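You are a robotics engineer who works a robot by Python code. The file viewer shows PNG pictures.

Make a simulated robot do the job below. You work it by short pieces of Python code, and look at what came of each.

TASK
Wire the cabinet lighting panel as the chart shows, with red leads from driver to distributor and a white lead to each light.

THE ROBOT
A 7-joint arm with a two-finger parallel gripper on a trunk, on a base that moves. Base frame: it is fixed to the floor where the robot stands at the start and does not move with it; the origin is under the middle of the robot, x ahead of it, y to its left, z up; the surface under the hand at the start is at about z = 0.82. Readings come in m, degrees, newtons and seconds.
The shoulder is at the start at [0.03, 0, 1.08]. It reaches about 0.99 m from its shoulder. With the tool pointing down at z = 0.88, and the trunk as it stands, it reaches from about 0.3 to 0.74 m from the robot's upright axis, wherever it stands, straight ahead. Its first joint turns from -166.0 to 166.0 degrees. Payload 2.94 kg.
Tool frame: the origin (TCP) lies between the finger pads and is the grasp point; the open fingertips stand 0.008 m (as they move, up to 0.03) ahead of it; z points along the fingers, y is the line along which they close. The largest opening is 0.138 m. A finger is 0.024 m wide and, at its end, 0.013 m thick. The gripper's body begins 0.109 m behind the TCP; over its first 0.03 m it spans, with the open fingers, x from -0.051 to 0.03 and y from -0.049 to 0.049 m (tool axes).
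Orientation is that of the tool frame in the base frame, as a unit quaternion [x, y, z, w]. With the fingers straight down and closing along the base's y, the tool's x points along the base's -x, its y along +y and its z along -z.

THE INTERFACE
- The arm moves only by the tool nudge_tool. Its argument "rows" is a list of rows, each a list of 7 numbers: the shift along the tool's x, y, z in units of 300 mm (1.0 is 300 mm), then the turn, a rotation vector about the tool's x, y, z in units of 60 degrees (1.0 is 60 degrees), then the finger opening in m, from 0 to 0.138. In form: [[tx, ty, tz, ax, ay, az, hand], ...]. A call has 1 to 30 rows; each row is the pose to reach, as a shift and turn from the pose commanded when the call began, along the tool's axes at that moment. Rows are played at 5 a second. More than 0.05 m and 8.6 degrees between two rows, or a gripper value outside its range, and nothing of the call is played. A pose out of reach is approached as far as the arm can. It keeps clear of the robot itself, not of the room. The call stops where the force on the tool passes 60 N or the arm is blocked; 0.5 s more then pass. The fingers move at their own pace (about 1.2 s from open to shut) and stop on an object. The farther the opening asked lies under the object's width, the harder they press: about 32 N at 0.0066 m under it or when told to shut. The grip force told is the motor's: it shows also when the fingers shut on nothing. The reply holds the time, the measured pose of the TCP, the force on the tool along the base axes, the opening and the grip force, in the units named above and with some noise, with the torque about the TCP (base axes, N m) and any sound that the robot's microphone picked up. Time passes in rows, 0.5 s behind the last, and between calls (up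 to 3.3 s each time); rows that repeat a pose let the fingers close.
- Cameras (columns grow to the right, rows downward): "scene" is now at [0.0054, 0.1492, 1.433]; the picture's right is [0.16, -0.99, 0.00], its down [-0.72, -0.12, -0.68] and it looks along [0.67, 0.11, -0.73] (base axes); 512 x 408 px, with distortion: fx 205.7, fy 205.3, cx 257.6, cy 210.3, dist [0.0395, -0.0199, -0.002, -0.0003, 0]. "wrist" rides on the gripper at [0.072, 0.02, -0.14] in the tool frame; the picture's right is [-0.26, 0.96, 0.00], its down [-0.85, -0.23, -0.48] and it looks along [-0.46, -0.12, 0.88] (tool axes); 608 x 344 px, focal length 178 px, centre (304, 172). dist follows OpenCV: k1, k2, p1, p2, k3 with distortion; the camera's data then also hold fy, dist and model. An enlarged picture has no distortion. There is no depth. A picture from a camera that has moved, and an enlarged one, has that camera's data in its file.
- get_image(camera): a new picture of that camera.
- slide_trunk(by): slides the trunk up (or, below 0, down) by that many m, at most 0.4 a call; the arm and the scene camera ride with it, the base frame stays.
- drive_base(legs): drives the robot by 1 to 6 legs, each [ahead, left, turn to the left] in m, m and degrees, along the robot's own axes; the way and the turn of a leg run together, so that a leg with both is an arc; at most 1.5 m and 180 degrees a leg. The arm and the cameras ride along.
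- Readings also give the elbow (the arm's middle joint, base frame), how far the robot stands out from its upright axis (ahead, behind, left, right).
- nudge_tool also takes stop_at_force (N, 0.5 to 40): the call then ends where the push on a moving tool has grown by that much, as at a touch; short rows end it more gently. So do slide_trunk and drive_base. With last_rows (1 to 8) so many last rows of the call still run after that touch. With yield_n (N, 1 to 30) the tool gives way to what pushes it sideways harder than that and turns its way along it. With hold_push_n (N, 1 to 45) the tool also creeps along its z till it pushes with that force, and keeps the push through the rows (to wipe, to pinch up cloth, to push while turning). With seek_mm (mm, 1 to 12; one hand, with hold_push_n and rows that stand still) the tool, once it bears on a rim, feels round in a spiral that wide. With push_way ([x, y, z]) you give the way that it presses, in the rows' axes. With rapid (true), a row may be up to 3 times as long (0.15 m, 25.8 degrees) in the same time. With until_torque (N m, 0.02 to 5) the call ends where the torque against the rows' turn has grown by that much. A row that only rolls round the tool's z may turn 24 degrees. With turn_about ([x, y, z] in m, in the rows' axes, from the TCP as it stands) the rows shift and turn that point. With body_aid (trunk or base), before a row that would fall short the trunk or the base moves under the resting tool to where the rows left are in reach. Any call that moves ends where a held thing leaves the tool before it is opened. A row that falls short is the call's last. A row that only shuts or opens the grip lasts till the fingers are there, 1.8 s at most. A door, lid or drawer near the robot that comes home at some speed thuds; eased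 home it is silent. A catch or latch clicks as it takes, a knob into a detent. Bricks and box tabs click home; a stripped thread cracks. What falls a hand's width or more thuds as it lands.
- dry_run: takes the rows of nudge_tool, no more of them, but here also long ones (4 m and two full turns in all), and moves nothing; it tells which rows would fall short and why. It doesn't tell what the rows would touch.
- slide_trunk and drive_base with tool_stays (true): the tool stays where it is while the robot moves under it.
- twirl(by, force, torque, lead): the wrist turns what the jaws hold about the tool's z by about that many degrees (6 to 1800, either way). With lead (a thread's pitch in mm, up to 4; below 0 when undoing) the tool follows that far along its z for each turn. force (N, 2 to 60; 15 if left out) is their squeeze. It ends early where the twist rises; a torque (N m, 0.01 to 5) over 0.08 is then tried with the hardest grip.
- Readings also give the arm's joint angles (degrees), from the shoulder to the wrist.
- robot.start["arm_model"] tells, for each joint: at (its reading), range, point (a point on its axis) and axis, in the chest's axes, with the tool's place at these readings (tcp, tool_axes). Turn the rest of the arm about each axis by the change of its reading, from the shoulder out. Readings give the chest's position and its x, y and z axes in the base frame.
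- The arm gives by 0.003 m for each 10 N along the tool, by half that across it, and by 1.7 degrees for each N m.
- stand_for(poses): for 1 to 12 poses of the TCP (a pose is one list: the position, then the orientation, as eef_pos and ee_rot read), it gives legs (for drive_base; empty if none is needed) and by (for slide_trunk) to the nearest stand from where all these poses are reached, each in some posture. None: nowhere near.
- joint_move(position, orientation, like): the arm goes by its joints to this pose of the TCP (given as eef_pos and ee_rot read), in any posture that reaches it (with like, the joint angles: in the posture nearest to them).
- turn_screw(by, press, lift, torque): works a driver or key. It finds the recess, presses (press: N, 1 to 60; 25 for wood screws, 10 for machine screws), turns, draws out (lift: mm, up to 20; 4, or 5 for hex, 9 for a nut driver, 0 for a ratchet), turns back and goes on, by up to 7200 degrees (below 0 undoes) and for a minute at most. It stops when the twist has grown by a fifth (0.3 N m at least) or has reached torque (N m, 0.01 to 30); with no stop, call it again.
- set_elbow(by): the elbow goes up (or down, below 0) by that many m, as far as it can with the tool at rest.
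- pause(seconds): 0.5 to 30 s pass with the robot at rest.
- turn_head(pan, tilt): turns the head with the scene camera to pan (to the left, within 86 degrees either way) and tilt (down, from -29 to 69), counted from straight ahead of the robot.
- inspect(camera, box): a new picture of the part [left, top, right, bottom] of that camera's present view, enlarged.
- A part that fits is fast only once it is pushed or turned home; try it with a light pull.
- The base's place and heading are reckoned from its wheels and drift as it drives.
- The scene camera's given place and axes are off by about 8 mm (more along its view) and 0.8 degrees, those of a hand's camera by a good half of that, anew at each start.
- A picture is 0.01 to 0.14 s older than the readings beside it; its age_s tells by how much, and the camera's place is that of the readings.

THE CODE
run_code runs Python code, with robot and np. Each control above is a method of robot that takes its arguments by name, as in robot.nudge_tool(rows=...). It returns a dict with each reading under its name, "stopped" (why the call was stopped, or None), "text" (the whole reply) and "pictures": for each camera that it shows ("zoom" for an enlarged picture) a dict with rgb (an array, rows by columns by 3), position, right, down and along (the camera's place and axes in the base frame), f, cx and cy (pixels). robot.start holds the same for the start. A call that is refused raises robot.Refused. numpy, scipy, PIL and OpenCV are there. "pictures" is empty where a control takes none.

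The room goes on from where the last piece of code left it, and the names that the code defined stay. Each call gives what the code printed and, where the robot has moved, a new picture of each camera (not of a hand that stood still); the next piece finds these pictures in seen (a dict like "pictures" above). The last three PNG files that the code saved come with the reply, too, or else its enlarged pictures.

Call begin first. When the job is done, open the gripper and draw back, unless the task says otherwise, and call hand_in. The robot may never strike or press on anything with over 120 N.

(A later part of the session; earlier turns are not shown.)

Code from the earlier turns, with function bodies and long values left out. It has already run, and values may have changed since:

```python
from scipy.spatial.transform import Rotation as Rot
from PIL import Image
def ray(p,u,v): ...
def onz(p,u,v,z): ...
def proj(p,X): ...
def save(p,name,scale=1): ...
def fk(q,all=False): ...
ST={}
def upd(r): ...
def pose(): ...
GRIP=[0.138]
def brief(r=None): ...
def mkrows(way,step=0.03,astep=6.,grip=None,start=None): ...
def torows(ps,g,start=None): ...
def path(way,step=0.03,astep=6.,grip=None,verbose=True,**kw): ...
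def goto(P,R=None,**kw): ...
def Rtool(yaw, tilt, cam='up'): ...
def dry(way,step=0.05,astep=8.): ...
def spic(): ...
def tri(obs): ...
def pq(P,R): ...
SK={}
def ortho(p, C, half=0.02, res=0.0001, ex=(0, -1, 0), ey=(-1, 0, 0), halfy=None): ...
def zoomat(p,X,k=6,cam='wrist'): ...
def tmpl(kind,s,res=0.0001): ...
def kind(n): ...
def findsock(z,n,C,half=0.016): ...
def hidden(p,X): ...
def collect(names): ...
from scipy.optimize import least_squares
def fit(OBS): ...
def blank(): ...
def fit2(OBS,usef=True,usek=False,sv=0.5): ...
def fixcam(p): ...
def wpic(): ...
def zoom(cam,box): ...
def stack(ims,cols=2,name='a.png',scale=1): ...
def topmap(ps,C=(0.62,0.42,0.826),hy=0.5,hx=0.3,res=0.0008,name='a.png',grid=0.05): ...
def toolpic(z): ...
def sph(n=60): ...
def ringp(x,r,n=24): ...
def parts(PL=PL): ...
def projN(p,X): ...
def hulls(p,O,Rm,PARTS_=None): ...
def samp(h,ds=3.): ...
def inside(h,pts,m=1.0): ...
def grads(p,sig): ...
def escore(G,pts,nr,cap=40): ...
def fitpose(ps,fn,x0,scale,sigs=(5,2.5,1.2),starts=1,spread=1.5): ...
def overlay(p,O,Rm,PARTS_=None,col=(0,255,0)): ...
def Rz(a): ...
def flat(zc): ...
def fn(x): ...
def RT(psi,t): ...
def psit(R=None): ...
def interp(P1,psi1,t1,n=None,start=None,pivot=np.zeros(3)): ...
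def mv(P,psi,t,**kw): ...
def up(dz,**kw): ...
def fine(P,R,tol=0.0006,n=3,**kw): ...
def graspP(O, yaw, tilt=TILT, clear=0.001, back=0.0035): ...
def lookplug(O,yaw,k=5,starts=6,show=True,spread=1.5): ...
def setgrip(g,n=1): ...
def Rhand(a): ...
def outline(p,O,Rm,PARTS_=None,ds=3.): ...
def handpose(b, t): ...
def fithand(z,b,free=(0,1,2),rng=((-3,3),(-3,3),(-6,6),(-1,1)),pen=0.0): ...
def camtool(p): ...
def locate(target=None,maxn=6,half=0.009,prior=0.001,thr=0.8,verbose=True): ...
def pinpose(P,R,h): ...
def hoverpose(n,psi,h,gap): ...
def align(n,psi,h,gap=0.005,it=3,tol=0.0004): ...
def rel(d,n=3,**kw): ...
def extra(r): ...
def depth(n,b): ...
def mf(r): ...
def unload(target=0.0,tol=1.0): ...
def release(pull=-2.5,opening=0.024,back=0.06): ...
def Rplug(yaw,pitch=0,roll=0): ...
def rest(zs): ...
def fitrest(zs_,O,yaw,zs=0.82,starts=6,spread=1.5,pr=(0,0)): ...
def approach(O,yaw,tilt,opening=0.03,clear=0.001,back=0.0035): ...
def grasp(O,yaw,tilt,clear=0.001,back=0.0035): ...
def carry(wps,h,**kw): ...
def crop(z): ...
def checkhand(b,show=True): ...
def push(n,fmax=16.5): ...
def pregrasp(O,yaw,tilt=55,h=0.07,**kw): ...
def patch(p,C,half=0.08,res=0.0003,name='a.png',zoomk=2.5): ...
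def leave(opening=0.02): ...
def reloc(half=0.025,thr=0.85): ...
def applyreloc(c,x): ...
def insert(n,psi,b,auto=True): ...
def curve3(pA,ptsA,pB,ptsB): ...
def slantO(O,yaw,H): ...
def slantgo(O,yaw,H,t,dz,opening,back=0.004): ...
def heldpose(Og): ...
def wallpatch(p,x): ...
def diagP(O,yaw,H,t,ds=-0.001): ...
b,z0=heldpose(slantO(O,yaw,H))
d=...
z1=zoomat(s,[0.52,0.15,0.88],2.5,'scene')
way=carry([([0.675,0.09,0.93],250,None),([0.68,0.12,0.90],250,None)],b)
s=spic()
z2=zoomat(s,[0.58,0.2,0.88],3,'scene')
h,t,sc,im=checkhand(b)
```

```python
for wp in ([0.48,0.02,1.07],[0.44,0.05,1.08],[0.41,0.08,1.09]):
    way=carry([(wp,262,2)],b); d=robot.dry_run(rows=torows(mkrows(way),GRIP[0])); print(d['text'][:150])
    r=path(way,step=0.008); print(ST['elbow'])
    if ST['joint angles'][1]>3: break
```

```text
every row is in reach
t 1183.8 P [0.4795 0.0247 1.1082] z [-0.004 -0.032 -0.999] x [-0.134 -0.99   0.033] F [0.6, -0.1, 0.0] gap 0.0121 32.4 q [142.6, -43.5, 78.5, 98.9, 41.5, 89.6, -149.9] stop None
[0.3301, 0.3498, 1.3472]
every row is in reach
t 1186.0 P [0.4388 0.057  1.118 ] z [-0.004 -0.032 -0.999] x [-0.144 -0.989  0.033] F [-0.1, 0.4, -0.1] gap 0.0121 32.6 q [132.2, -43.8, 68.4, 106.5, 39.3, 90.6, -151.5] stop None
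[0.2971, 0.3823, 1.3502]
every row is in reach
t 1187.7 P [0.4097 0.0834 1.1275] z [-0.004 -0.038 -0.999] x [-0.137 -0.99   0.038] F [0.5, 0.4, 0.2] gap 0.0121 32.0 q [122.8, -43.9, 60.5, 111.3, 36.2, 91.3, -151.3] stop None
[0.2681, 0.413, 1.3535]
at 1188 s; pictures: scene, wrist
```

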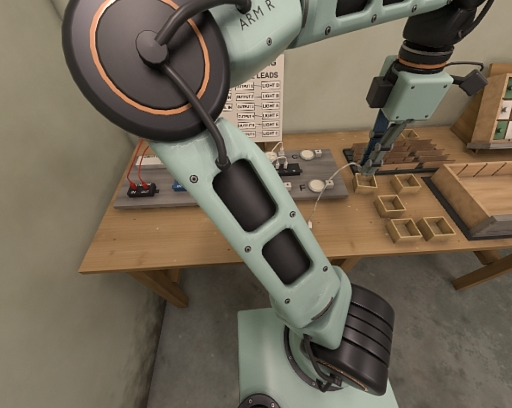

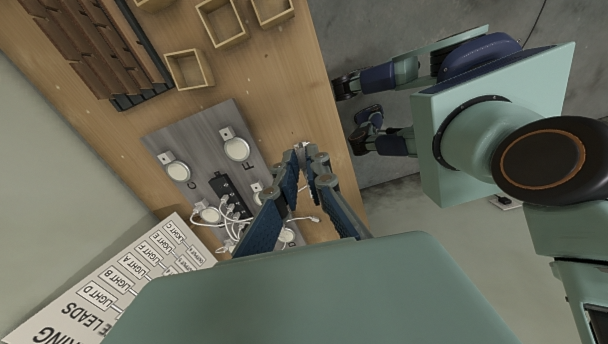

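```python
for i in range(3):
    r=upd(robot.set_elbow(by=0.05)); brief(); print(ST['elbow'],r['stopped'])
```

```text
t 1188.9 P [0.4099 0.0838 1.1277] z [-0.003 -0.037 -0.999] x [-0.137 -0.99   0.037] F [0.0, -0.3, -0.9] gap 0.0121 32.1 q [111.1, -31.0, 61.6, 111.2, 25.6, 83.6, -138.3] stop None
[0.2062, 0.3765, 1.3978] None
t 1190.2 P [0.4096 0.0833 1.1277] z [-0.003 -0.037 -0.999] x [-0.137 -0.99   0.037] F [0.0, -0.6, 1.3] gap 0.0121 32.0 q [95.8, -19.8, 56.9, 111.3, 15.0, 78.9, -125.8] stop None
[0.1503, 0.3301, 1.4299] None
t 1190.6 P [0.4097 0.0835 1.1277] z [-0.003 -0.037 -0.999] x [-0.137 -0.99   0.037] F [-0.4, 0.4, -0.3] gap 0.0121 31.7 q [95.9, -19.9, 56.9, 111.3, 15.1, 78.9, -125.9] stop None
[0.1535, 0.3309, 1.4246] None
at 1191 s; pictures: scene, wrist
```

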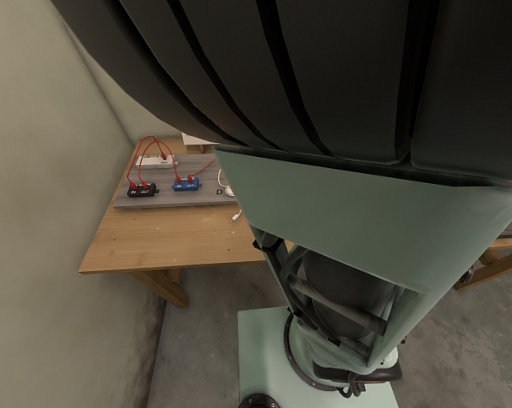

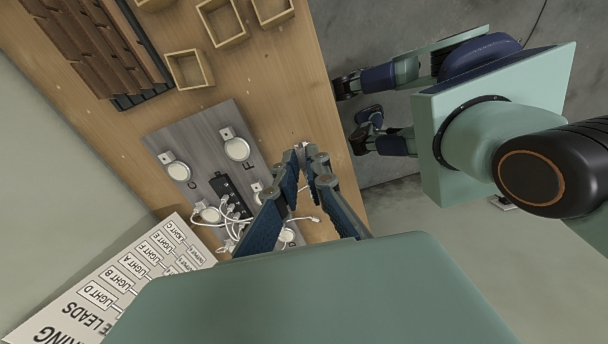

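```python
def chestT(): return np.array(ST['chest position']),np.array(ST['chest axes'],float)
def fkw(q):
    c,A=chestT(); P,R=fk(q); A=A.T if abs(A[0,1])<1 and False else A
    return c+A@P,A@R
print(fkw(ST['joint angles'])[0],pose()[0])
def ik(P,R,q0,fix=2):
    q0=np.array(q0,float)
    def res(q):
        P1,R1=fkw(q); return np.r_[(P1-P)*1000,np.degrees(Rot.from_matrix(R.T@R1).as_rotvec())*5,(q[fix]-q0[fix]),(q-q0)*0.01]
    s=least_squares(res,q0); return s.x,np.abs(s.fun[:6]).max()
q0=np.array(ST['joint angles']); P,R=pose()
for tgt in (P,P+[0.04,-0.02,-0.02]):
  for q3 in (20,0):
    q1,e=ik(tgt,R,[40,0,q3,108,0,75,-110])
    tr=np.array([fkw(q0+(q1-q0)*s_)[0] for s_ in np.linspace(0,1,11)]); el=np.array([fk(q0+(q1-q0)*s_,True)[2][3] for s_ in np.linspace(0,1,5)])
    print(q1.round(1),round(e,2),'stray',np.abs(tr-np.linspace(P,tgt,11)).max(0),'elbow',el[:,:2].round(2).tolist())
```

```text
[0.4128 0.0909 1.1277] [0.4097 0.0835 1.1277]
[  48.1   -9.3   20.   111.2    1.3   76.7 -110.2] 0.0 stray [0.0031 0.0078 0.0119] elbow [[0.07, 0.1], [0.05, 0.09], [0.03, 0.07], [0.02, 0.05], [0.02, 0.03]]
[  25.3   -8.6    0.   111.2   -2.    76.7 -106.4] 0.0 stray [0.0045 0.0091 0.0197] elbow [[0.07, 0.1], [0.04, 0.08], [0.01, 0.06], [0.01, 0.03], [0.01, 0.01]]
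[  45.9   -1.2   20.   106.9   -1.6   73.5 -106.9] 0.0 stray [0.0047 0.0074 0.019 ] elbow [[0.07, 0.1], [0.05, 0.07], [0.04, 0.04], [0.04, 0.01], [0.06, -0.01]]
[  25.5   -1.1    0.   106.9   -2.1   73.5 -106.5] 0.0 stray [0.0061 0.0079 0.0258] elbow [[0.07, 0.1], [0.04, 0.07], [0.03, 0.04], [0.03, 0.01], [0.05, -0.01]]
at 1191 s; pictures: none, as the robot has not moved
```

```python
tgt=P+[0.04,-0.02,-0.015]
try:
    r=upd(robot.joint_move(position=list(map(float,tgt)),orientation=list(map(float,Rot.from_matrix(R).as_quat())),like=[40,0,14,106,-1.5,74,-107])); brief(); print(ST['elbow'])
except robot.Refused as e: print('refused',e)
```

```text
refused it found no way there; nothing moved
at 1191 s; pictures: scene, wrist
```

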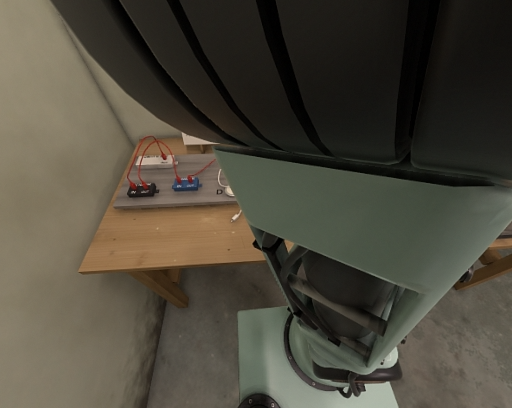

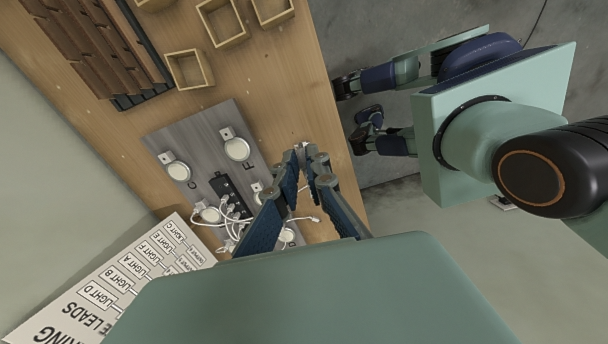

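```python
r=goto(P+[0.028,-0.012,-0.01],R,step=0.008); print(ST['elbow'])
for i in range(2):
    r=upd(robot.set_elbow(by=0.05)); brief(); print(ST['elbow'],r['stopped'])
```

```text
t 1192.1 P [0.4379 0.0731 1.1171] z [-0.004 -0.038 -0.999] x [-0.137 -0.99   0.038] F [-0.4, 0.5, -1.0] gap 0.0121 31.6 q [100.5, -11.8, 67.8, 107.9, 9.2, 75.8, -118.1] stop None
[0.1541, 0.2829, 1.4369]
t 1192.5 P [0.4375 0.0705 1.1187] z [-0.003 -0.037 -0.999] x [-0.137 -0.99   0.037] F [-0.8, 1.0, 0.4] gap 0.0121 31.7 q [100.6, -11.7, 67.9, 107.8, 9.2, 75.9, -118.0] stop None
[0.1541, 0.2829, 1.4369] None
t 1193.0 P [0.4375 0.0706 1.1187] z [-0.003 -0.037 -0.999] x [-0.137 -0.99   0.037] F [-0.6, -0.1, 0.2] gap 0.0121 31.9 q [100.6, -11.7, 67.9, 107.8, 9.2, 75.9, -118.0] stop None
[0.1541, 0.2829, 1.4369] None
at 1193 s; pictures: scene, wrist
```

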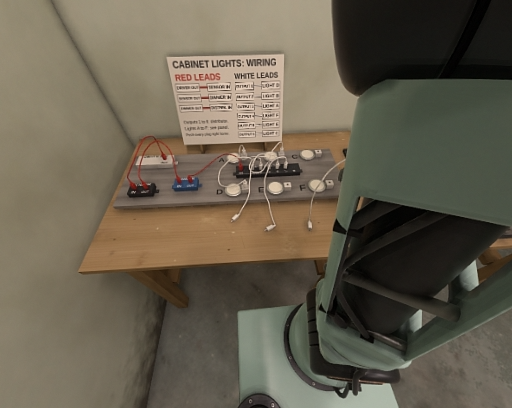

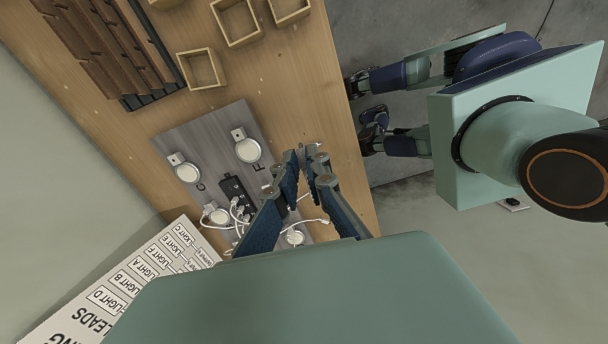

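```python
P,R=pose(); q0=np.array(ST['joint angles'])
tgt=P+[0.035,-0.02,-0.015]; q1,e=ik(tgt,R,[30,5,5,104,0,72,-107])
tr=np.array([fkw(q0+(q1-q0)*s_)[0] for s_ in np.linspace(0,1,11)]); print(q1.round(1),'stray',np.abs(tr-np.linspace(P,tgt,11)).max(0))
try:
    r=upd(robot.joint_move(position=list(map(float,tgt)),orientation=list(map(float,Rot.from_matrix(R).as_quat())),like=list(map(float,q1)))); brief(); print(ST['elbow'])
except robot.Refused as e: print('refused',e)
```

```text
[  30.6    3.1    5.   102.8   -2.3   73.3 -106.5] stray [0.0038 0.0095 0.0212]
refused it found no way there; nothing moved
at 1193 s; pictures: scene, wrist
```

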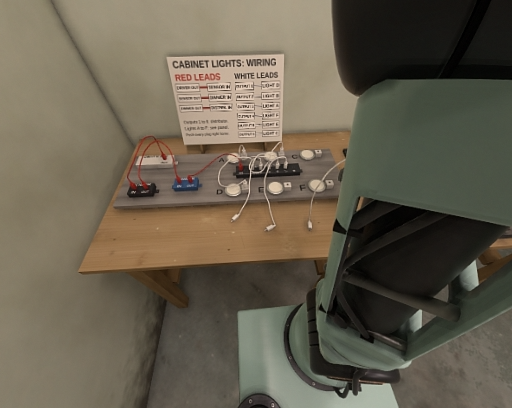

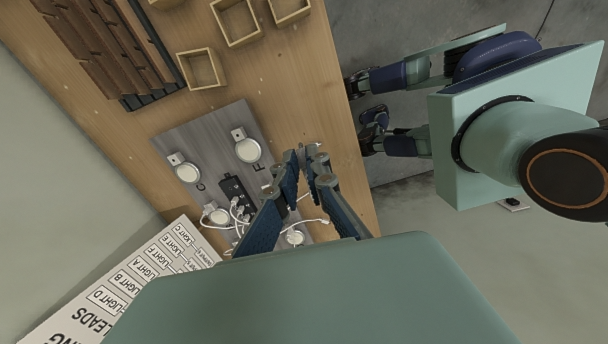

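```python
for k in range(4):
    P,R=pose(); r=goto(P+[0.002,-0.025,-0.014],R,step=0.008); print(ST['elbow'])
    if ST['joint angles'][1]>6: break
```

```text
t 1194.2 P [0.4392 0.0465 1.1041] z [-0.005 -0.036 -0.999] x [-0.137 -0.99   0.037] F [-0.4, 1.4, 0.0] gap 0.0121 31.7 q [105.7, -5.2, 74.4, 107.6, 3.3, 72.9, -114.9] stop None
[0.1489, 0.2467, 1.4368]
t 1195.5 P [0.4403 0.0222 1.0906] z [-0.004 -0.038 -0.999] x [-0.138 -0.99   0.038] F [0.8, -0.2, 0.0] gap 0.0121 32.1 q [105.1, 6.0, 79.3, 107.1, -8.3, 71.2, -106.1] stop None
[0.1318, 0.1777, 1.4377]
t 1196.7 P [ 0.4422 -0.0035  1.0754] z [-0.003 -0.037 -0.999] x [-0.137 -0.99   0.037] F [-0.1, 0.7, 0.8] gap 0.0121 31.8 q [99.3, 12.5, 74.7, 106.3, -15.0, 70.2, -102.8] stop None
[0.1292, 0.1364, 1.4279]
at 1197 s; pictures: scene, wrist
```

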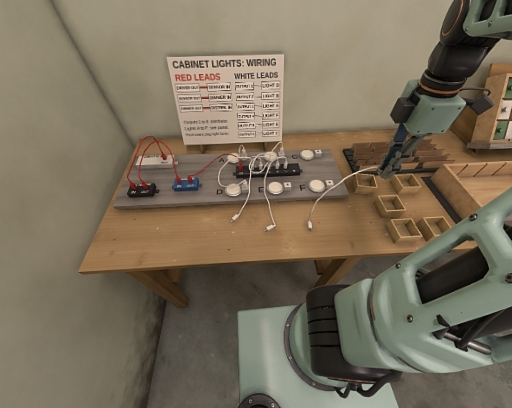

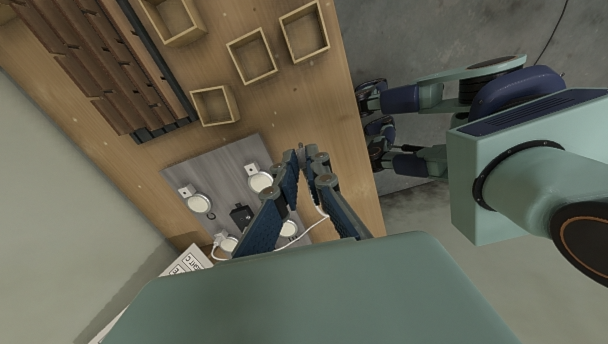

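```python
good=True
for wp in ([([0.53,0.0,1.02],260,-8)],[([0.63,0.03,0.98],255,-30)],[([0.675,0.09,0.93],250,None),([0.68,0.12,0.90],250,None)]):
    way=carry(wp,b); r=path(way,step=0.008); print(ST['elbow'])
    if ST['joint angles'][1]<0 or np.linalg.norm(pose()[0]-way[-1][0])>0.008: good=False; break
    if ST['joint angles'][2]>50 and pose()[0][2]>0.98: upd(robot.set_elbow(by=0.05)); brief()
s=spic(); z2=zoomat(s,[0.58,0.2,0.88],3,'scene'); save(z2,'b.png')
if good:
    p,dl,got=locate('d6',prior=0.005,half=0.014)
    h,t,sc,im=checkhand(b); stack([im],1)
```

```text
t 1199.4 P [ 0.5313 -0.0016  1.0582] z [ 0.023  0.127 -0.992] x [-0.166 -0.978 -0.129] F [0.4, 0.2, 0.0] gap 0.0121 32.2 q [77.1, 31.4, 64.1, 90.4, -21.1, 76.5, -92.1] stop None
[0.1825, 0.0406, 1.3785]
t 1200.5 P [ 0.5309 -0.0012  1.0585] z [ 0.022  0.128 -0.991] x [-0.168 -0.977 -0.13 ] F [0.3, 0.3, 0.4] gap 0.0121 32.2 q [61.1, 22.4, 37.9, 90.3, -6.4, 73.8, -104.0] stop None
t 1204.0 P [0.6223 0.0153 1.0154] z [ 0.132  0.484 -0.865] x [-0.23  -0.834 -0.502] F [0.2, 0.0, 0.0] gap 0.0121 31.8 q [57.9, 43.6, 39.0, 72.4, 3.7, 77.6, -102.3] stop None
[0.269, 0.0126, 1.3234]
t 1207.9 P [0.6722 0.0988 0.9309] z [ 0.235  0.639 -0.732] x [-0.244 -0.69  -0.681] F [-0.3, 0.0, -0.4] gap 0.0121 31.5 q [56.4, 53.0, 42.0, 80.9, 11.6, 60.8, -103.4] stop None
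[0.2956, -0.0121, 1.2777]
seen [('d6', 0.94), ('C', 0.99), ('F', 0.99)] shift mm [1.1  1.74 0.  ] res [0.08, 0.23, 0.11]
hand [ 0.0043 -0.0008  0.0377 45.6419] dy,dpitch [0.39 2.91] sc 0.71
at 1208 s; pictures: scene, wrist, b.png, a.png
```

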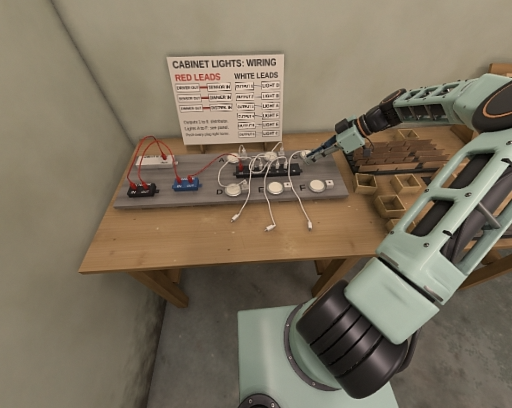

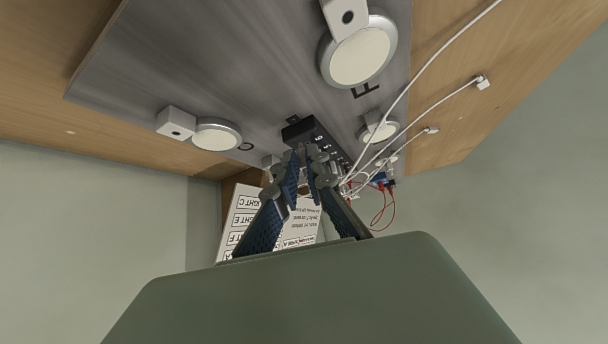

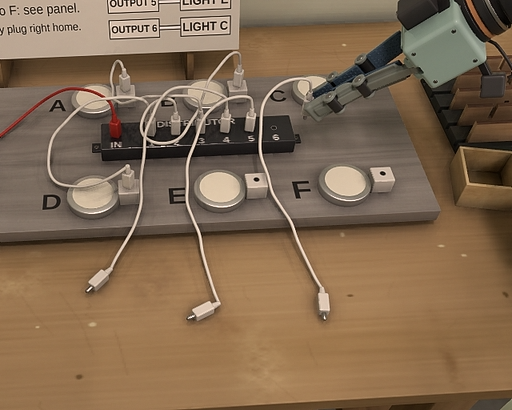

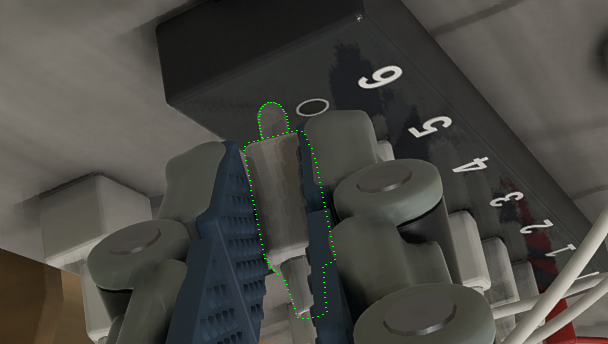

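```python
for n in SK: SK[n]=SK[n]+[-0.0008,-0.0012,0]
b[1]=-0.0009
r=path(carry([([SK['d6'][0],SK['d6'][1],0.893],250,None)],b),step=0.005,stop_at_force=3)
ok=insert('d6',250,b,auto=False)
if ok:
    leave(0.022)
    upd(robot.set_elbow(by=0.08))
    mv([0.58,0.08,1.05],220,0,grip=0.09); mv([0.50,0.10,0.99],185,5)
    p=wpic(); patch(p,[0.46,0.14,0.826],0.06,name='b.png')
```

```text
t 1209.9 P [0.6776 0.1332 0.9231] z [ 0.225  0.641 -0.734] x [-0.25  -0.69  -0.679] F [-0.1, 0.4, -0.5] gap 0.0121 31.9 q [53.9, 52.5, 42.4, 83.7, 12.2, 57.1, -101.4] stop None
hand [ 0.0042 -0.0008  0.0378 45.0603] dy,dpitch [0.1  2.33] sc 0.56
seen [('d6', 0.87), ('C', 1.0)] shift mm [ 0.64 -1.07 -0.68] res [0.02, 0.04]
tip error mm [0.62 0.38 1.58] axis [-0.004 -0.003 -1.   ]
seen [('d6', 0.9), ('C', 0.99)] shift mm [ 0.13 -0.12 -0.53] res [0.01, 0.03]
tip error mm [ 0.15  0.45 -0.12] axis [-0.002 -0.002 -1.   ]
3.8:-0.2/0.1 5.0:0.3/0.2 6.3:2.7/0.6 7.2:4.7/0.2 9.5:6.4/0.3 9.4:8.5/0.4 12.4:8.2/0.6 14.5:8.0/0.7* 15.0:10.9/0.5 15.0:14.8/1.2 15.1:18.6/1.8 ['snap'] None
OK
unloaded [0.63 0.29 0.42] pull [ 0.1   0.22 -2.66] rise mm 0.1 None
t 1233.1 P [0.6653 0.0954 0.945 ] z [ 0.238  0.656 -0.717] x [-0.239 -0.676 -0.698] F [-0.6, 0.2, 0.3] gap 0.022 0.1 q [58.2, 52.2, 43.1, 81.1, 12.4, 62.7, -103.8] stop None
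t 1234.6 P [0.6556 0.0687 1.0012] z [ 0.238  0.656 -0.717] x [-0.239 -0.676 -0.698] F [-0.4, 0.1, 0.9] gap 0.04 0.0 q [60.3, 48.6, 44.0, 76.5, 13.1, 70.9, -102.0] stop None
t 1238.4 P [0.5807 0.0794 1.0517] z [ 0.002  0.001 -1.   ] x [-0.769 -0.64  -0.002] F [0.3, 0.8, 0.1] gap 0.09 0.0 q [14.7, 19.3, -3.2, 90.4, 1.2, 70.3, -58.6] stop None
t 1240.4 P [0.4996 0.1005 0.9899] z [-0.088 -0.006 -0.996] x [-0.992 -0.09   0.088] F [0.4, -0.7, 0.5] gap 0.09 0.1 q [9.4, 13.8, -8.4, 109.1, 0.1, 61.7, -23.5] stop None
at 1240 s; pictures: scene, wrist, a.png, b.png
```

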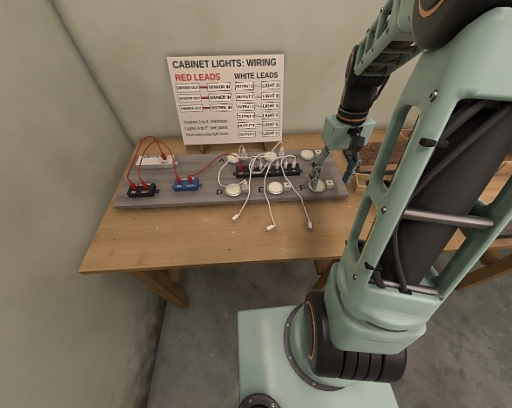

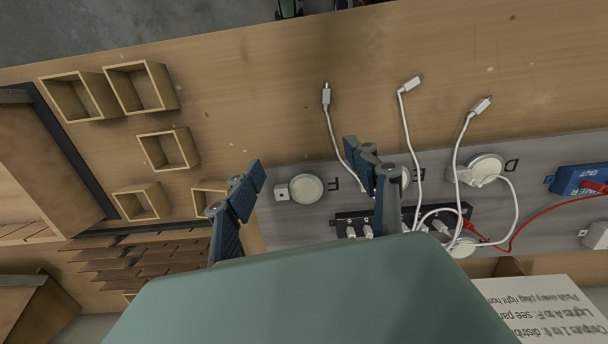

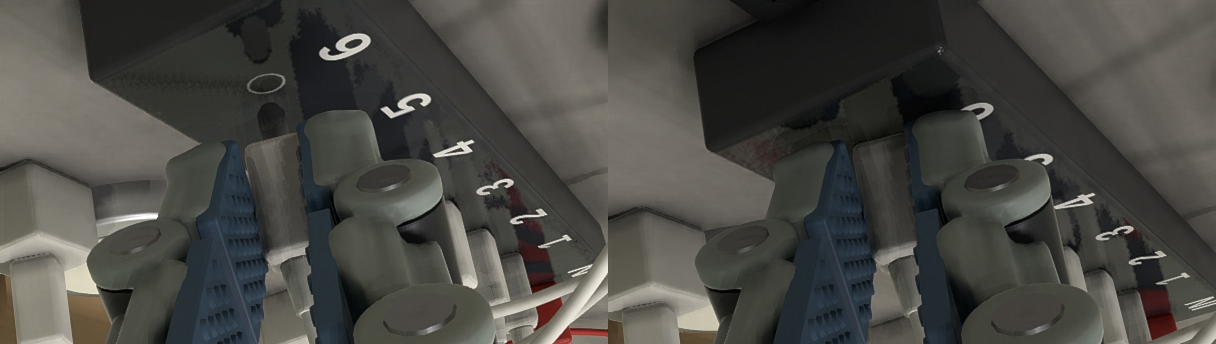

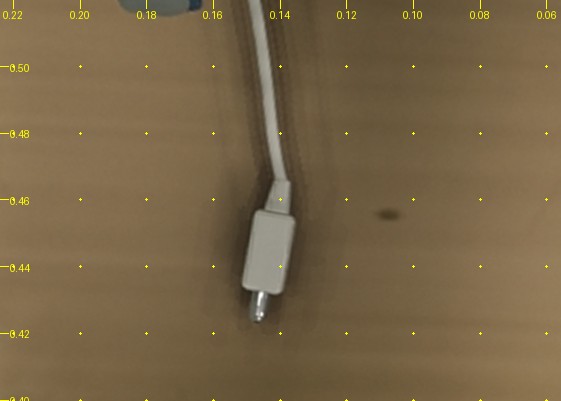

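```python
O,yaw,_=lookplug(np.array([0.433,0.146,0.826]),171,k=6,show=False)
G=graspP(O,yaw,48); dry(interp(G+[0,0,0.07],yaw,48)+[(G,RT(yaw,48))])
pregrasp(O,yaw,48,grip=0.04)
O,yaw=approach(O,yaw,48,opening=0.028,back=0.004); Image.open('a.png').save('b.png')
b,z0=grasp(O,yaw,48,back=0.004)
```

```text
plug [0.433  0.1458 0.826 ] 169.2 score 0.79
every row is in reach
t 1242.7 P [0.4797 0.1348 0.9338] z [-0.733  0.135 -0.666] x [-0.654  0.125  0.746] F [-0.3, 0.0, 0.0] gap 0.0393 0.1 q [6.7, 47.1, -8.9, 81.3, 2.2, 100.2, -6.1] stop None
t 1245.0 P [0.4717 0.14   0.8893] z [-0.729  0.135 -0.671] x [-0.659  0.127  0.741] F [-0.2, -0.3, 0.7] gap 0.0358 0.1 q [6.6, 49.9, -8.5, 84.1, 2.8, 94.2, -5.8] stop None
plug [0.4325 0.1469 0.826 ] 169.4 score 0.75
plug [0.4321 0.1468 0.826 ] 169.5 score 0.77
plug [0.4318 0.147  0.826 ] 169.6 score 0.76
G err mm [ 2.5 -0.5  0.2]
t 1250.7 P [0.4669 0.1405 0.8492] z [-0.732  0.14  -0.667] x [-0.656  0.123  0.745] F [0.8, -0.4, 0.3] gap 0.0119 32.3 q [7.0, 53.8, -8.1, 84.7, 3.2, 90.2, -6.1] stop None
b [ 0.0058 -0.0008  0.0416 41.7095] free pitch [-0.29  0.04  1.95  0.  ] 0.86
at 1251 s; pictures: scene, wrist, b.png, a.png
```

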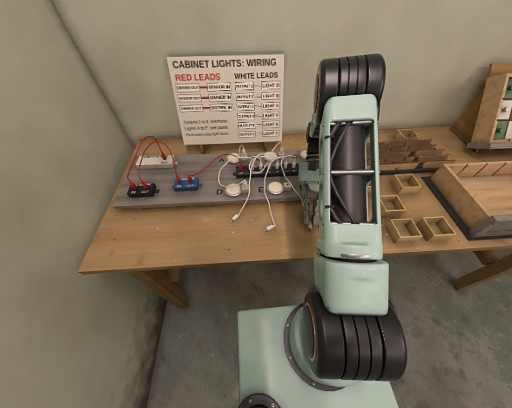

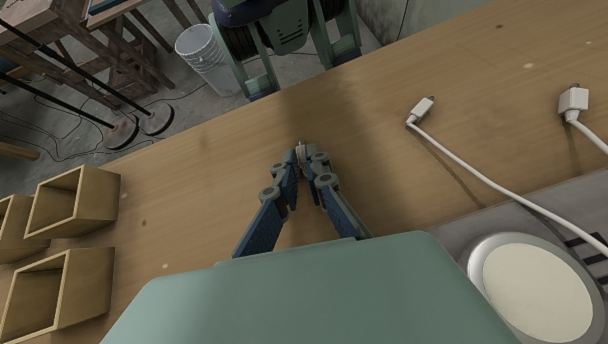

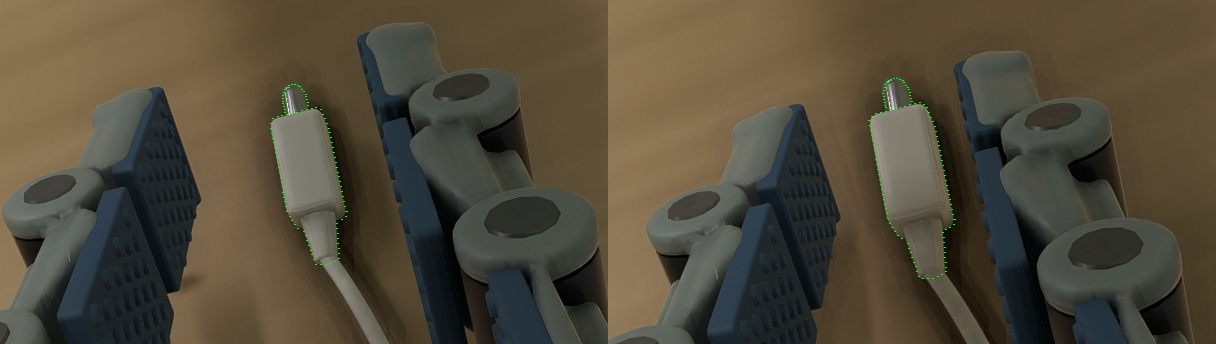

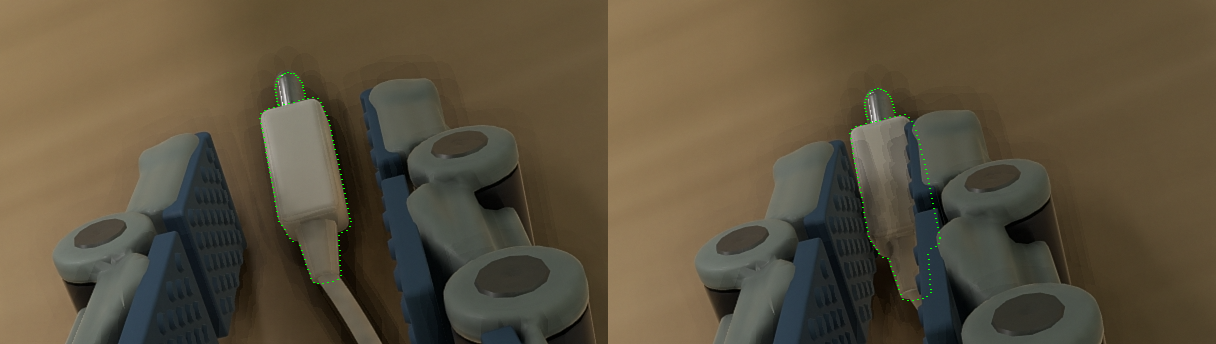

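```python
up(0.06,step=0.01)
way=carry([([0.52,0.12,1.0],185,10),([0.66,0.10,1.09],205,-35),([0.79,0.08,1.07],220,None),([0.805,0.05,0.98],225,None)],b); dry(way)
r=path(way,step=0.012); print(ST['elbow'])
s=spic(); z1=zoomat(s,[0.70,0.12,0.92],4,'scene')
r=path(carry([([0.795,0.035,0.925],225,None),(SK['C']+[0,0,0.035],225,None)],b),step=0.006,stop_at_force=3)
s=spic(); z2=zoomat(s,[0.70,0.12,0.92],4,'scene'); stack([z1,z2],name='b.png')
```

```text
t 1252.6 P [0.4654 0.1401 0.9091] z [-0.732  0.14  -0.667] x [-0.656  0.123  0.745] F [0.4, 0.2, 0.2] gap 0.0119 31.8 q [6.7, 47.4, -8.4, 85.4, 2.5, 95.7, -6.1] stop None
every row is in reach
t 1266.1 P [0.7887 0.0336 1.0146] z [ 0.468  0.471 -0.748] x [-0.526 -0.532 -0.664] F [0.4, 0.7, -0.1] gap 0.0119 31.9 q [30.0, 49.0, 0.3, 58.7, 43.9, 67.3, -91.6] stop None
[0.3641, 0.0813, 1.2905]
t 1270.3 P [0.7545 0.0166 0.9417] z [ 0.471  0.468 -0.748] x [-0.53  -0.528 -0.663] F [0.0, -0.3, 1.1] gap 0.0119 31.8 q [34.2, 49.5, 2.5, 70.2, 46.1, 59.9, -102.1] stop None
at 1270 s; pictures: scene, wrist, b.png
```

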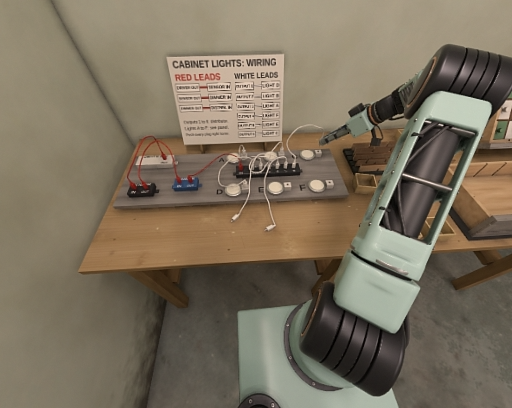

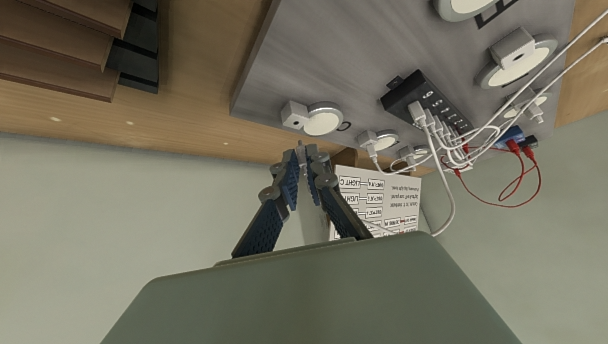

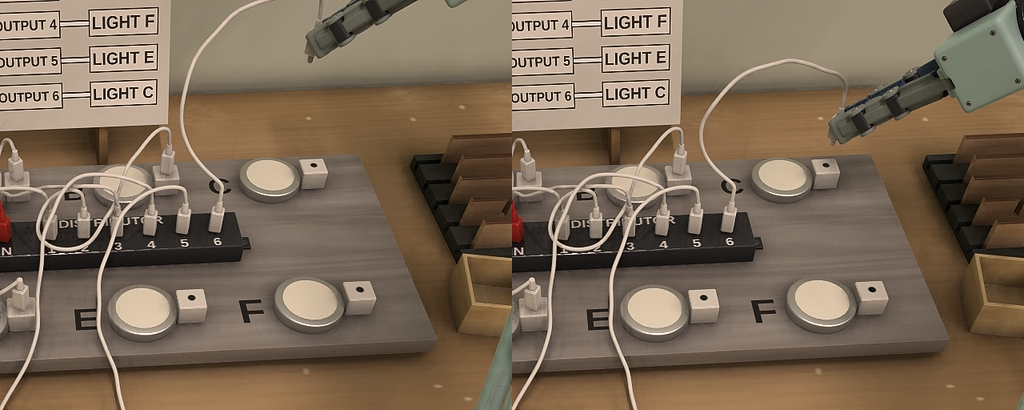

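```python
ok=insert('C',225,b)
if ok:
    leave(0.024)
    mv([0.58,-0.01,1.08],200,-10,grip=0.09); mv([0.50,0.20,1.06],170,0); mv([0.50,0.36,0.99],150,5)
    p=wpic(); patch(p,[0.49,0.38,0.826],0.06,name='b.png')
```

```text
hand [ 0.006  -0.0007  0.0414 42.5722] dy,dpitch [0.07 0.86] sc 0.74
seen [('C', 0.95)] shift mm [-0.43 -0.91 -1.5 ] res [0.03]
tip error mm [-0.58  0.78  0.52] axis [ 0.005 -0.006 -1.   ]
seen [('C', 0.96), ('E', 1.0)] shift mm [-0.59 -0.29 -0.71] res [0.01, 0.31]
tip error mm [ 1.02  0.68 -0.84] axis [ 0.007 -0.005 -1.   ]
seen [('C', 0.96), ('E', 1.0)] shift mm [-1.34  1.01 -1.09] res [0.04, 0.05]
tip error mm [-0.06 -0.21  0.21] axis [ 0.008 -0.006 -1.   ]
4.0:0.1/0.3 5.7:0.9/0.8 6.0:3.0/2.9 6.4:5.1/3.4 9.5:6.6/3.6 8.8:8.8/3.5 9.9:10.0/4.0 12.9:8.5/3.5* 13.4:10.5/4.1 14.5:14.1/4.3 14.7:16.8/4.7 ['snap'] None
OK
unloaded [0.23 0.11 0.33] pull [-0.42  0.22 -2.3 ] rise mm 1.3 None
t 1298.1 P [ 0.7259 -0.0122  0.9487] z [ 0.481  0.477 -0.736] x [-0.513 -0.527 -0.677] F [0.7, -0.1, -0.3] gap 0.0238 0.0 q [39.1, 48.1, 3.8, 72.3, 45.9, 62.0, -106.3] stop None
t 1299.6 P [ 0.7062 -0.0319  1.0093] z [ 0.483  0.477 -0.735] x [-0.512 -0.526 -0.678] F [0.2, -0.4, -0.6] gap 0.04 0.0 q [40.1, 43.6, 1.0, 70.1, 45.5, 69.2, -103.6] stop None
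t 1301.7 P [ 0.5805 -0.0096  1.0809] z [ 0.164  0.059 -0.985] x [-0.926 -0.335 -0.174] F [-0.4, -0.1, 0.1] gap 0.09 0.1 q [18.6, 19.5, -15.2, 86.8, 13.8, 68.8, -57.5] stop None
t 1303.9 P [0.5002 0.2005 1.059 ] z [ 0.002  0.002 -1.   ] x [-0.985  0.173 -0.002] F [0.9, -0.3, 0.7] gap 0.09 0.1 q [-4.7, 3.2, -8.8, 110.2, 0.5, 66.5, 5.1] stop None
t 1305.9 P [0.4998 0.3594 0.9903] z [-0.081  0.045 -0.996] x [-0.862  0.499  0.093] F [0.2, 0.5, -0.3] gap 0.09 0.1 q [-17.3, 13.2, -0.9, 109.9, 4.6, 60.8, 43.4] stop None
at 1306 s; pictures: scene, wrist, a.png, b.png
```

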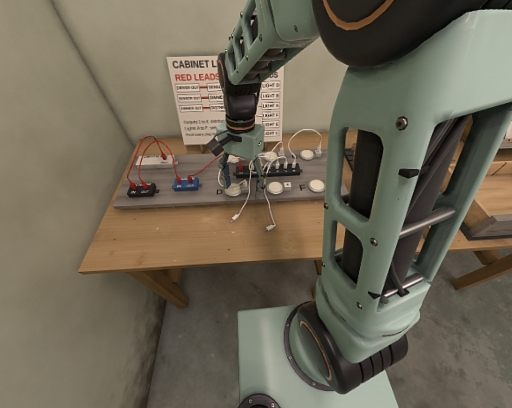

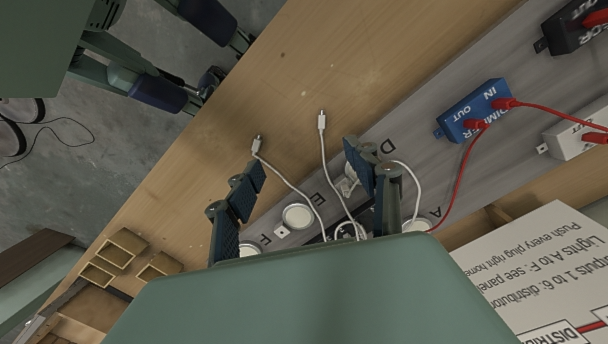

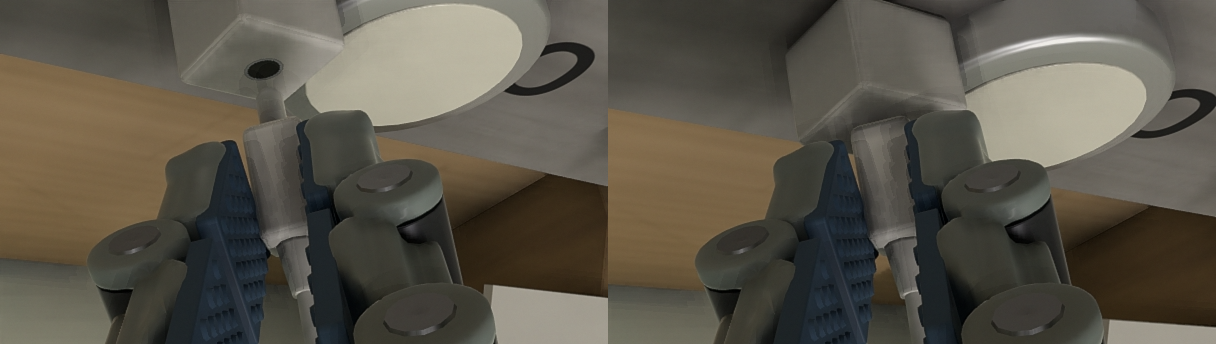

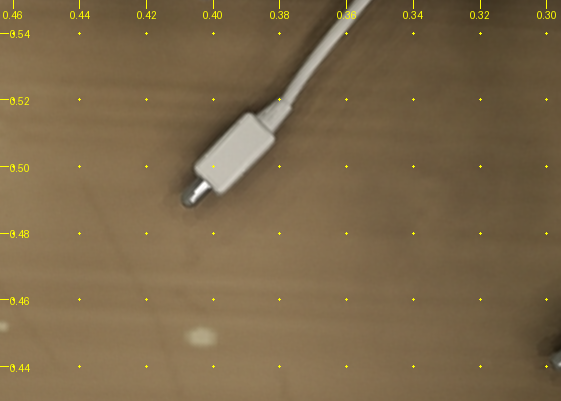

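```python
O,yaw,_=lookplug(np.array([0.495,0.402,0.826]),134,k=6,show=False)
H=yaw-10; T=45
G=graspP(slantO(O,yaw,H),H,T,back=0.004)
way=interp(G+[0,0,0.07],H,T); dry(way+[(G,RT(H,T))]); r=path(way,step=0.015,grip=0.04)
slantgo(O,yaw,H,T,0.035,0.034)
O,yaw,im0=lookplug(O,yaw,k=6,spread=1,starts=4,show=False)
slantgo(O,yaw,H,T,0.012,0.028)
O,yaw,im1=lookplug(O,yaw,k=6,spread=0.7,starts=3,show=False); stack([im0,im1])
```

```text
plug [0.4957 0.4024 0.826 ] 134.8 score 0.77
every row is in reach
t 1308.2 P [0.5158 0.3774 0.9209] z [-0.405  0.579 -0.708] x [-0.404  0.582  0.706] F [0.1, -0.4, -0.2] gap 0.0396 0.1 q [1.1, 38.1, 0.8, 98.4, 35.4, 76.6, 35.2] stop None
t 1310.3 P [0.5172 0.378  0.8839] z [-0.402  0.58  -0.709] x [-0.405  0.582  0.705] F [-0.6, -0.3, -0.8] gap 0.0338 0.0 q [0.3, 42.2, -0.3, 98.5, 36.7, 73.6, 32.2] stop None
plug [0.4937 0.4037 0.826 ] 134.8 score 0.77
t 1311.8 P [0.5136 0.3775 0.86  ] z [-0.406  0.579 -0.706] x [-0.406  0.578  0.708] F [0.4, 0.4, 1.3] gap 0.0278 0.0 q [0.5, 44.5, 0.0, 99.0, 37.1, 71.2, 30.6] stop None
plug [0.4948 0.4044 0.826 ] 134.8 score 0.75
at 1312 s; pictures: scene, wrist, a.png
```

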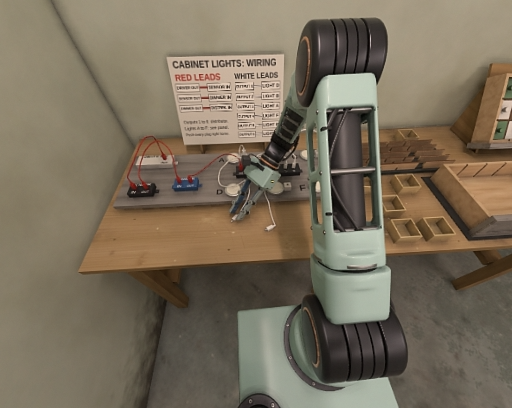

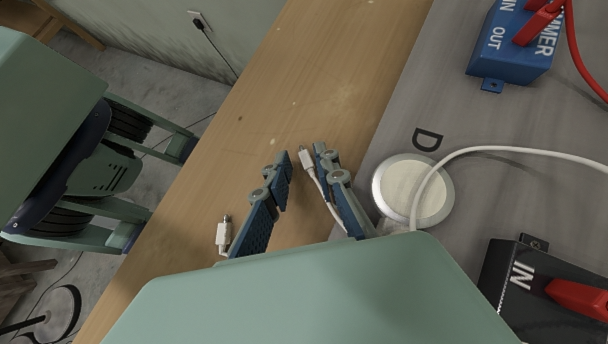

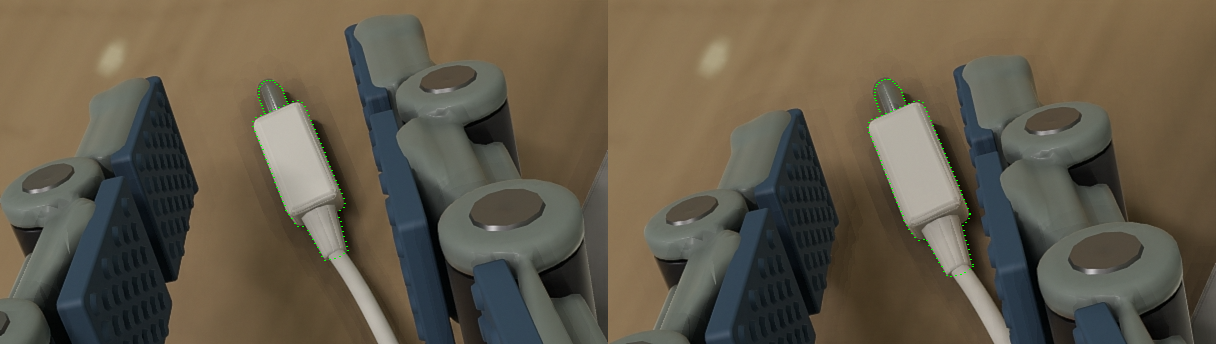

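```python
G=graspP(slantO(O,yaw,H),H,T,back=0.004); fine(G+[0,0,0.007],RT(H,T),n=2)
r=goto(G,RT(H,T),step=0.002,stop_at_force=3); rel([0,0,0],2)
O,yaw,im1=lookplug(O,yaw,k=6,spread=0.5,starts=2,show=False)
setgrip(0.015,2); setgrip(0.0,3)
b,z0=heldpose(slantO(O,yaw,H))
if abs(ST['finger_gap']-0.012)<0.001:
    up(0.06,step=0.01)
    way=carry([([0.53,0.35,1.0],150,10),([0.56,0.24,1.06],200,-20)],b); dry(way)
    r=path(way,step=0.01); print(ST['elbow'])
    s=spic(); z1=zoomat(s,[0.6,0.24,0.92],3,'scene'); save(z1,'b.png',1.2)
```

```text
t 1314.3 P [0.5167 0.38   0.8487] z [-0.406  0.58  -0.706] x [-0.404  0.579  0.708] F [0.4, -0.4, 2.7] gap 0.0278 0.0 q [0.4, 46.3, 0.2, 98.0, 37.3, 70.6, 30.3] stop None
plug [0.4955 0.4034 0.826 ] 134.8 score 0.76
t 1317.3 P [0.516  0.3793 0.8488] z [-0.4    0.584 -0.706] x [-0.4    0.582  0.708] F [-0.4, 0.2, -0.3] gap 0.0118 31.5 q [0.6, 46.3, 0.2, 98.3, 37.6, 70.4, 30.1] stop None
b [ 0.0072 -0.0009  0.0404 44.8422] [ 1.36 -0.09  0.    0.  ] 0.84
t 1319.1 P [0.5155 0.3792 0.9092] z [-0.403  0.583 -0.705] x [-0.399  0.582  0.709] F [0.1, 0.3, -0.4] gap 0.0118 31.9 q [0.4, 39.3, -0.1, 98.6, 36.5, 75.7, 34.2] stop None
every row is in reach
t 1328.3 P [0.5542 0.2371 1.1003] z [ 0.327  0.121 -0.937] x [-0.882 -0.319 -0.348] F [0.6, 0.1, -0.6] gap 0.0118 31.9 q [-29.3, -3.7, -31.3, 113.1, 7.8, 51.7, -26.8] stop None
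[0.1236, 0.2171, 1.4414]
at 1328 s; pictures: scene, wrist, a.png, b.png
```

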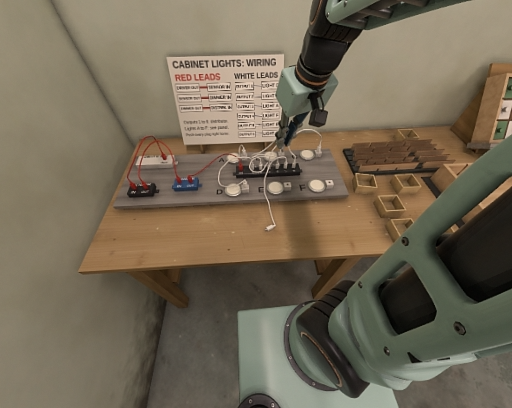

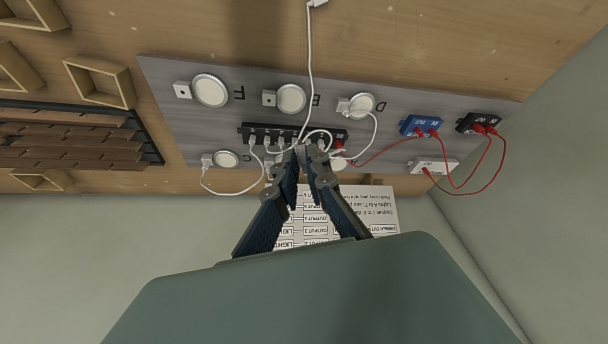

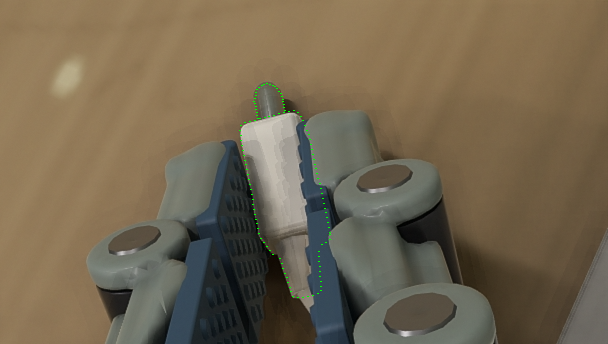

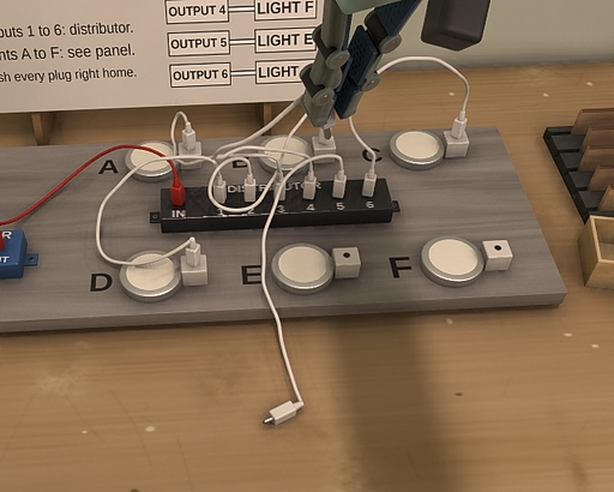

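```python
way=carry([([0.62,0.13,1.05],220,-25)],b); r=path(way,step=0.01); print(ST['elbow'])
s=spic(); z1=zoomat(s,[0.62,0.18,0.92],3.2,'scene')
if ST['joint angles'][1]>0:
    way=carry([([0.61,0.03,0.98],230,None),([0.60,0.025,0.925],232,None),(SK['F']+[0,0,0.035],232,None)],b); dry(way); r=path(way,step=0.008); print(ST['elbow'])
s=spic(); z2=zoomat(s,[0.62,0.18,0.92],3.2,'scene'); stack([z1,z2],name='b.png')
```

```text
t 1331.9 P [0.612  0.1245 1.0905] z [ 0.319  0.272 -0.908] x [-0.696 -0.583 -0.419] F [0.2, 1.6, -0.4] gap 0.0118 31.6 q [-14.0, 16.3, -44.5, 98.1, 38.4, 65.9, -83.9] stop None
[0.2375, 0.2312, 1.4219]
every row is in reach
t 1339.5 P [0.578  0.0232 0.9417] z [ 0.434  0.551 -0.713] x [-0.434 -0.565 -0.702] F [0.3, 0.6, 0.4] gap 0.0118 31.9 q [19.2, 38.8, -34.6, 101.7, 67.1, 77.7, -138.8] stop None
[0.3379, 0.1265, 1.3456]
at 1340 s; pictures: scene, wrist, b.png
```

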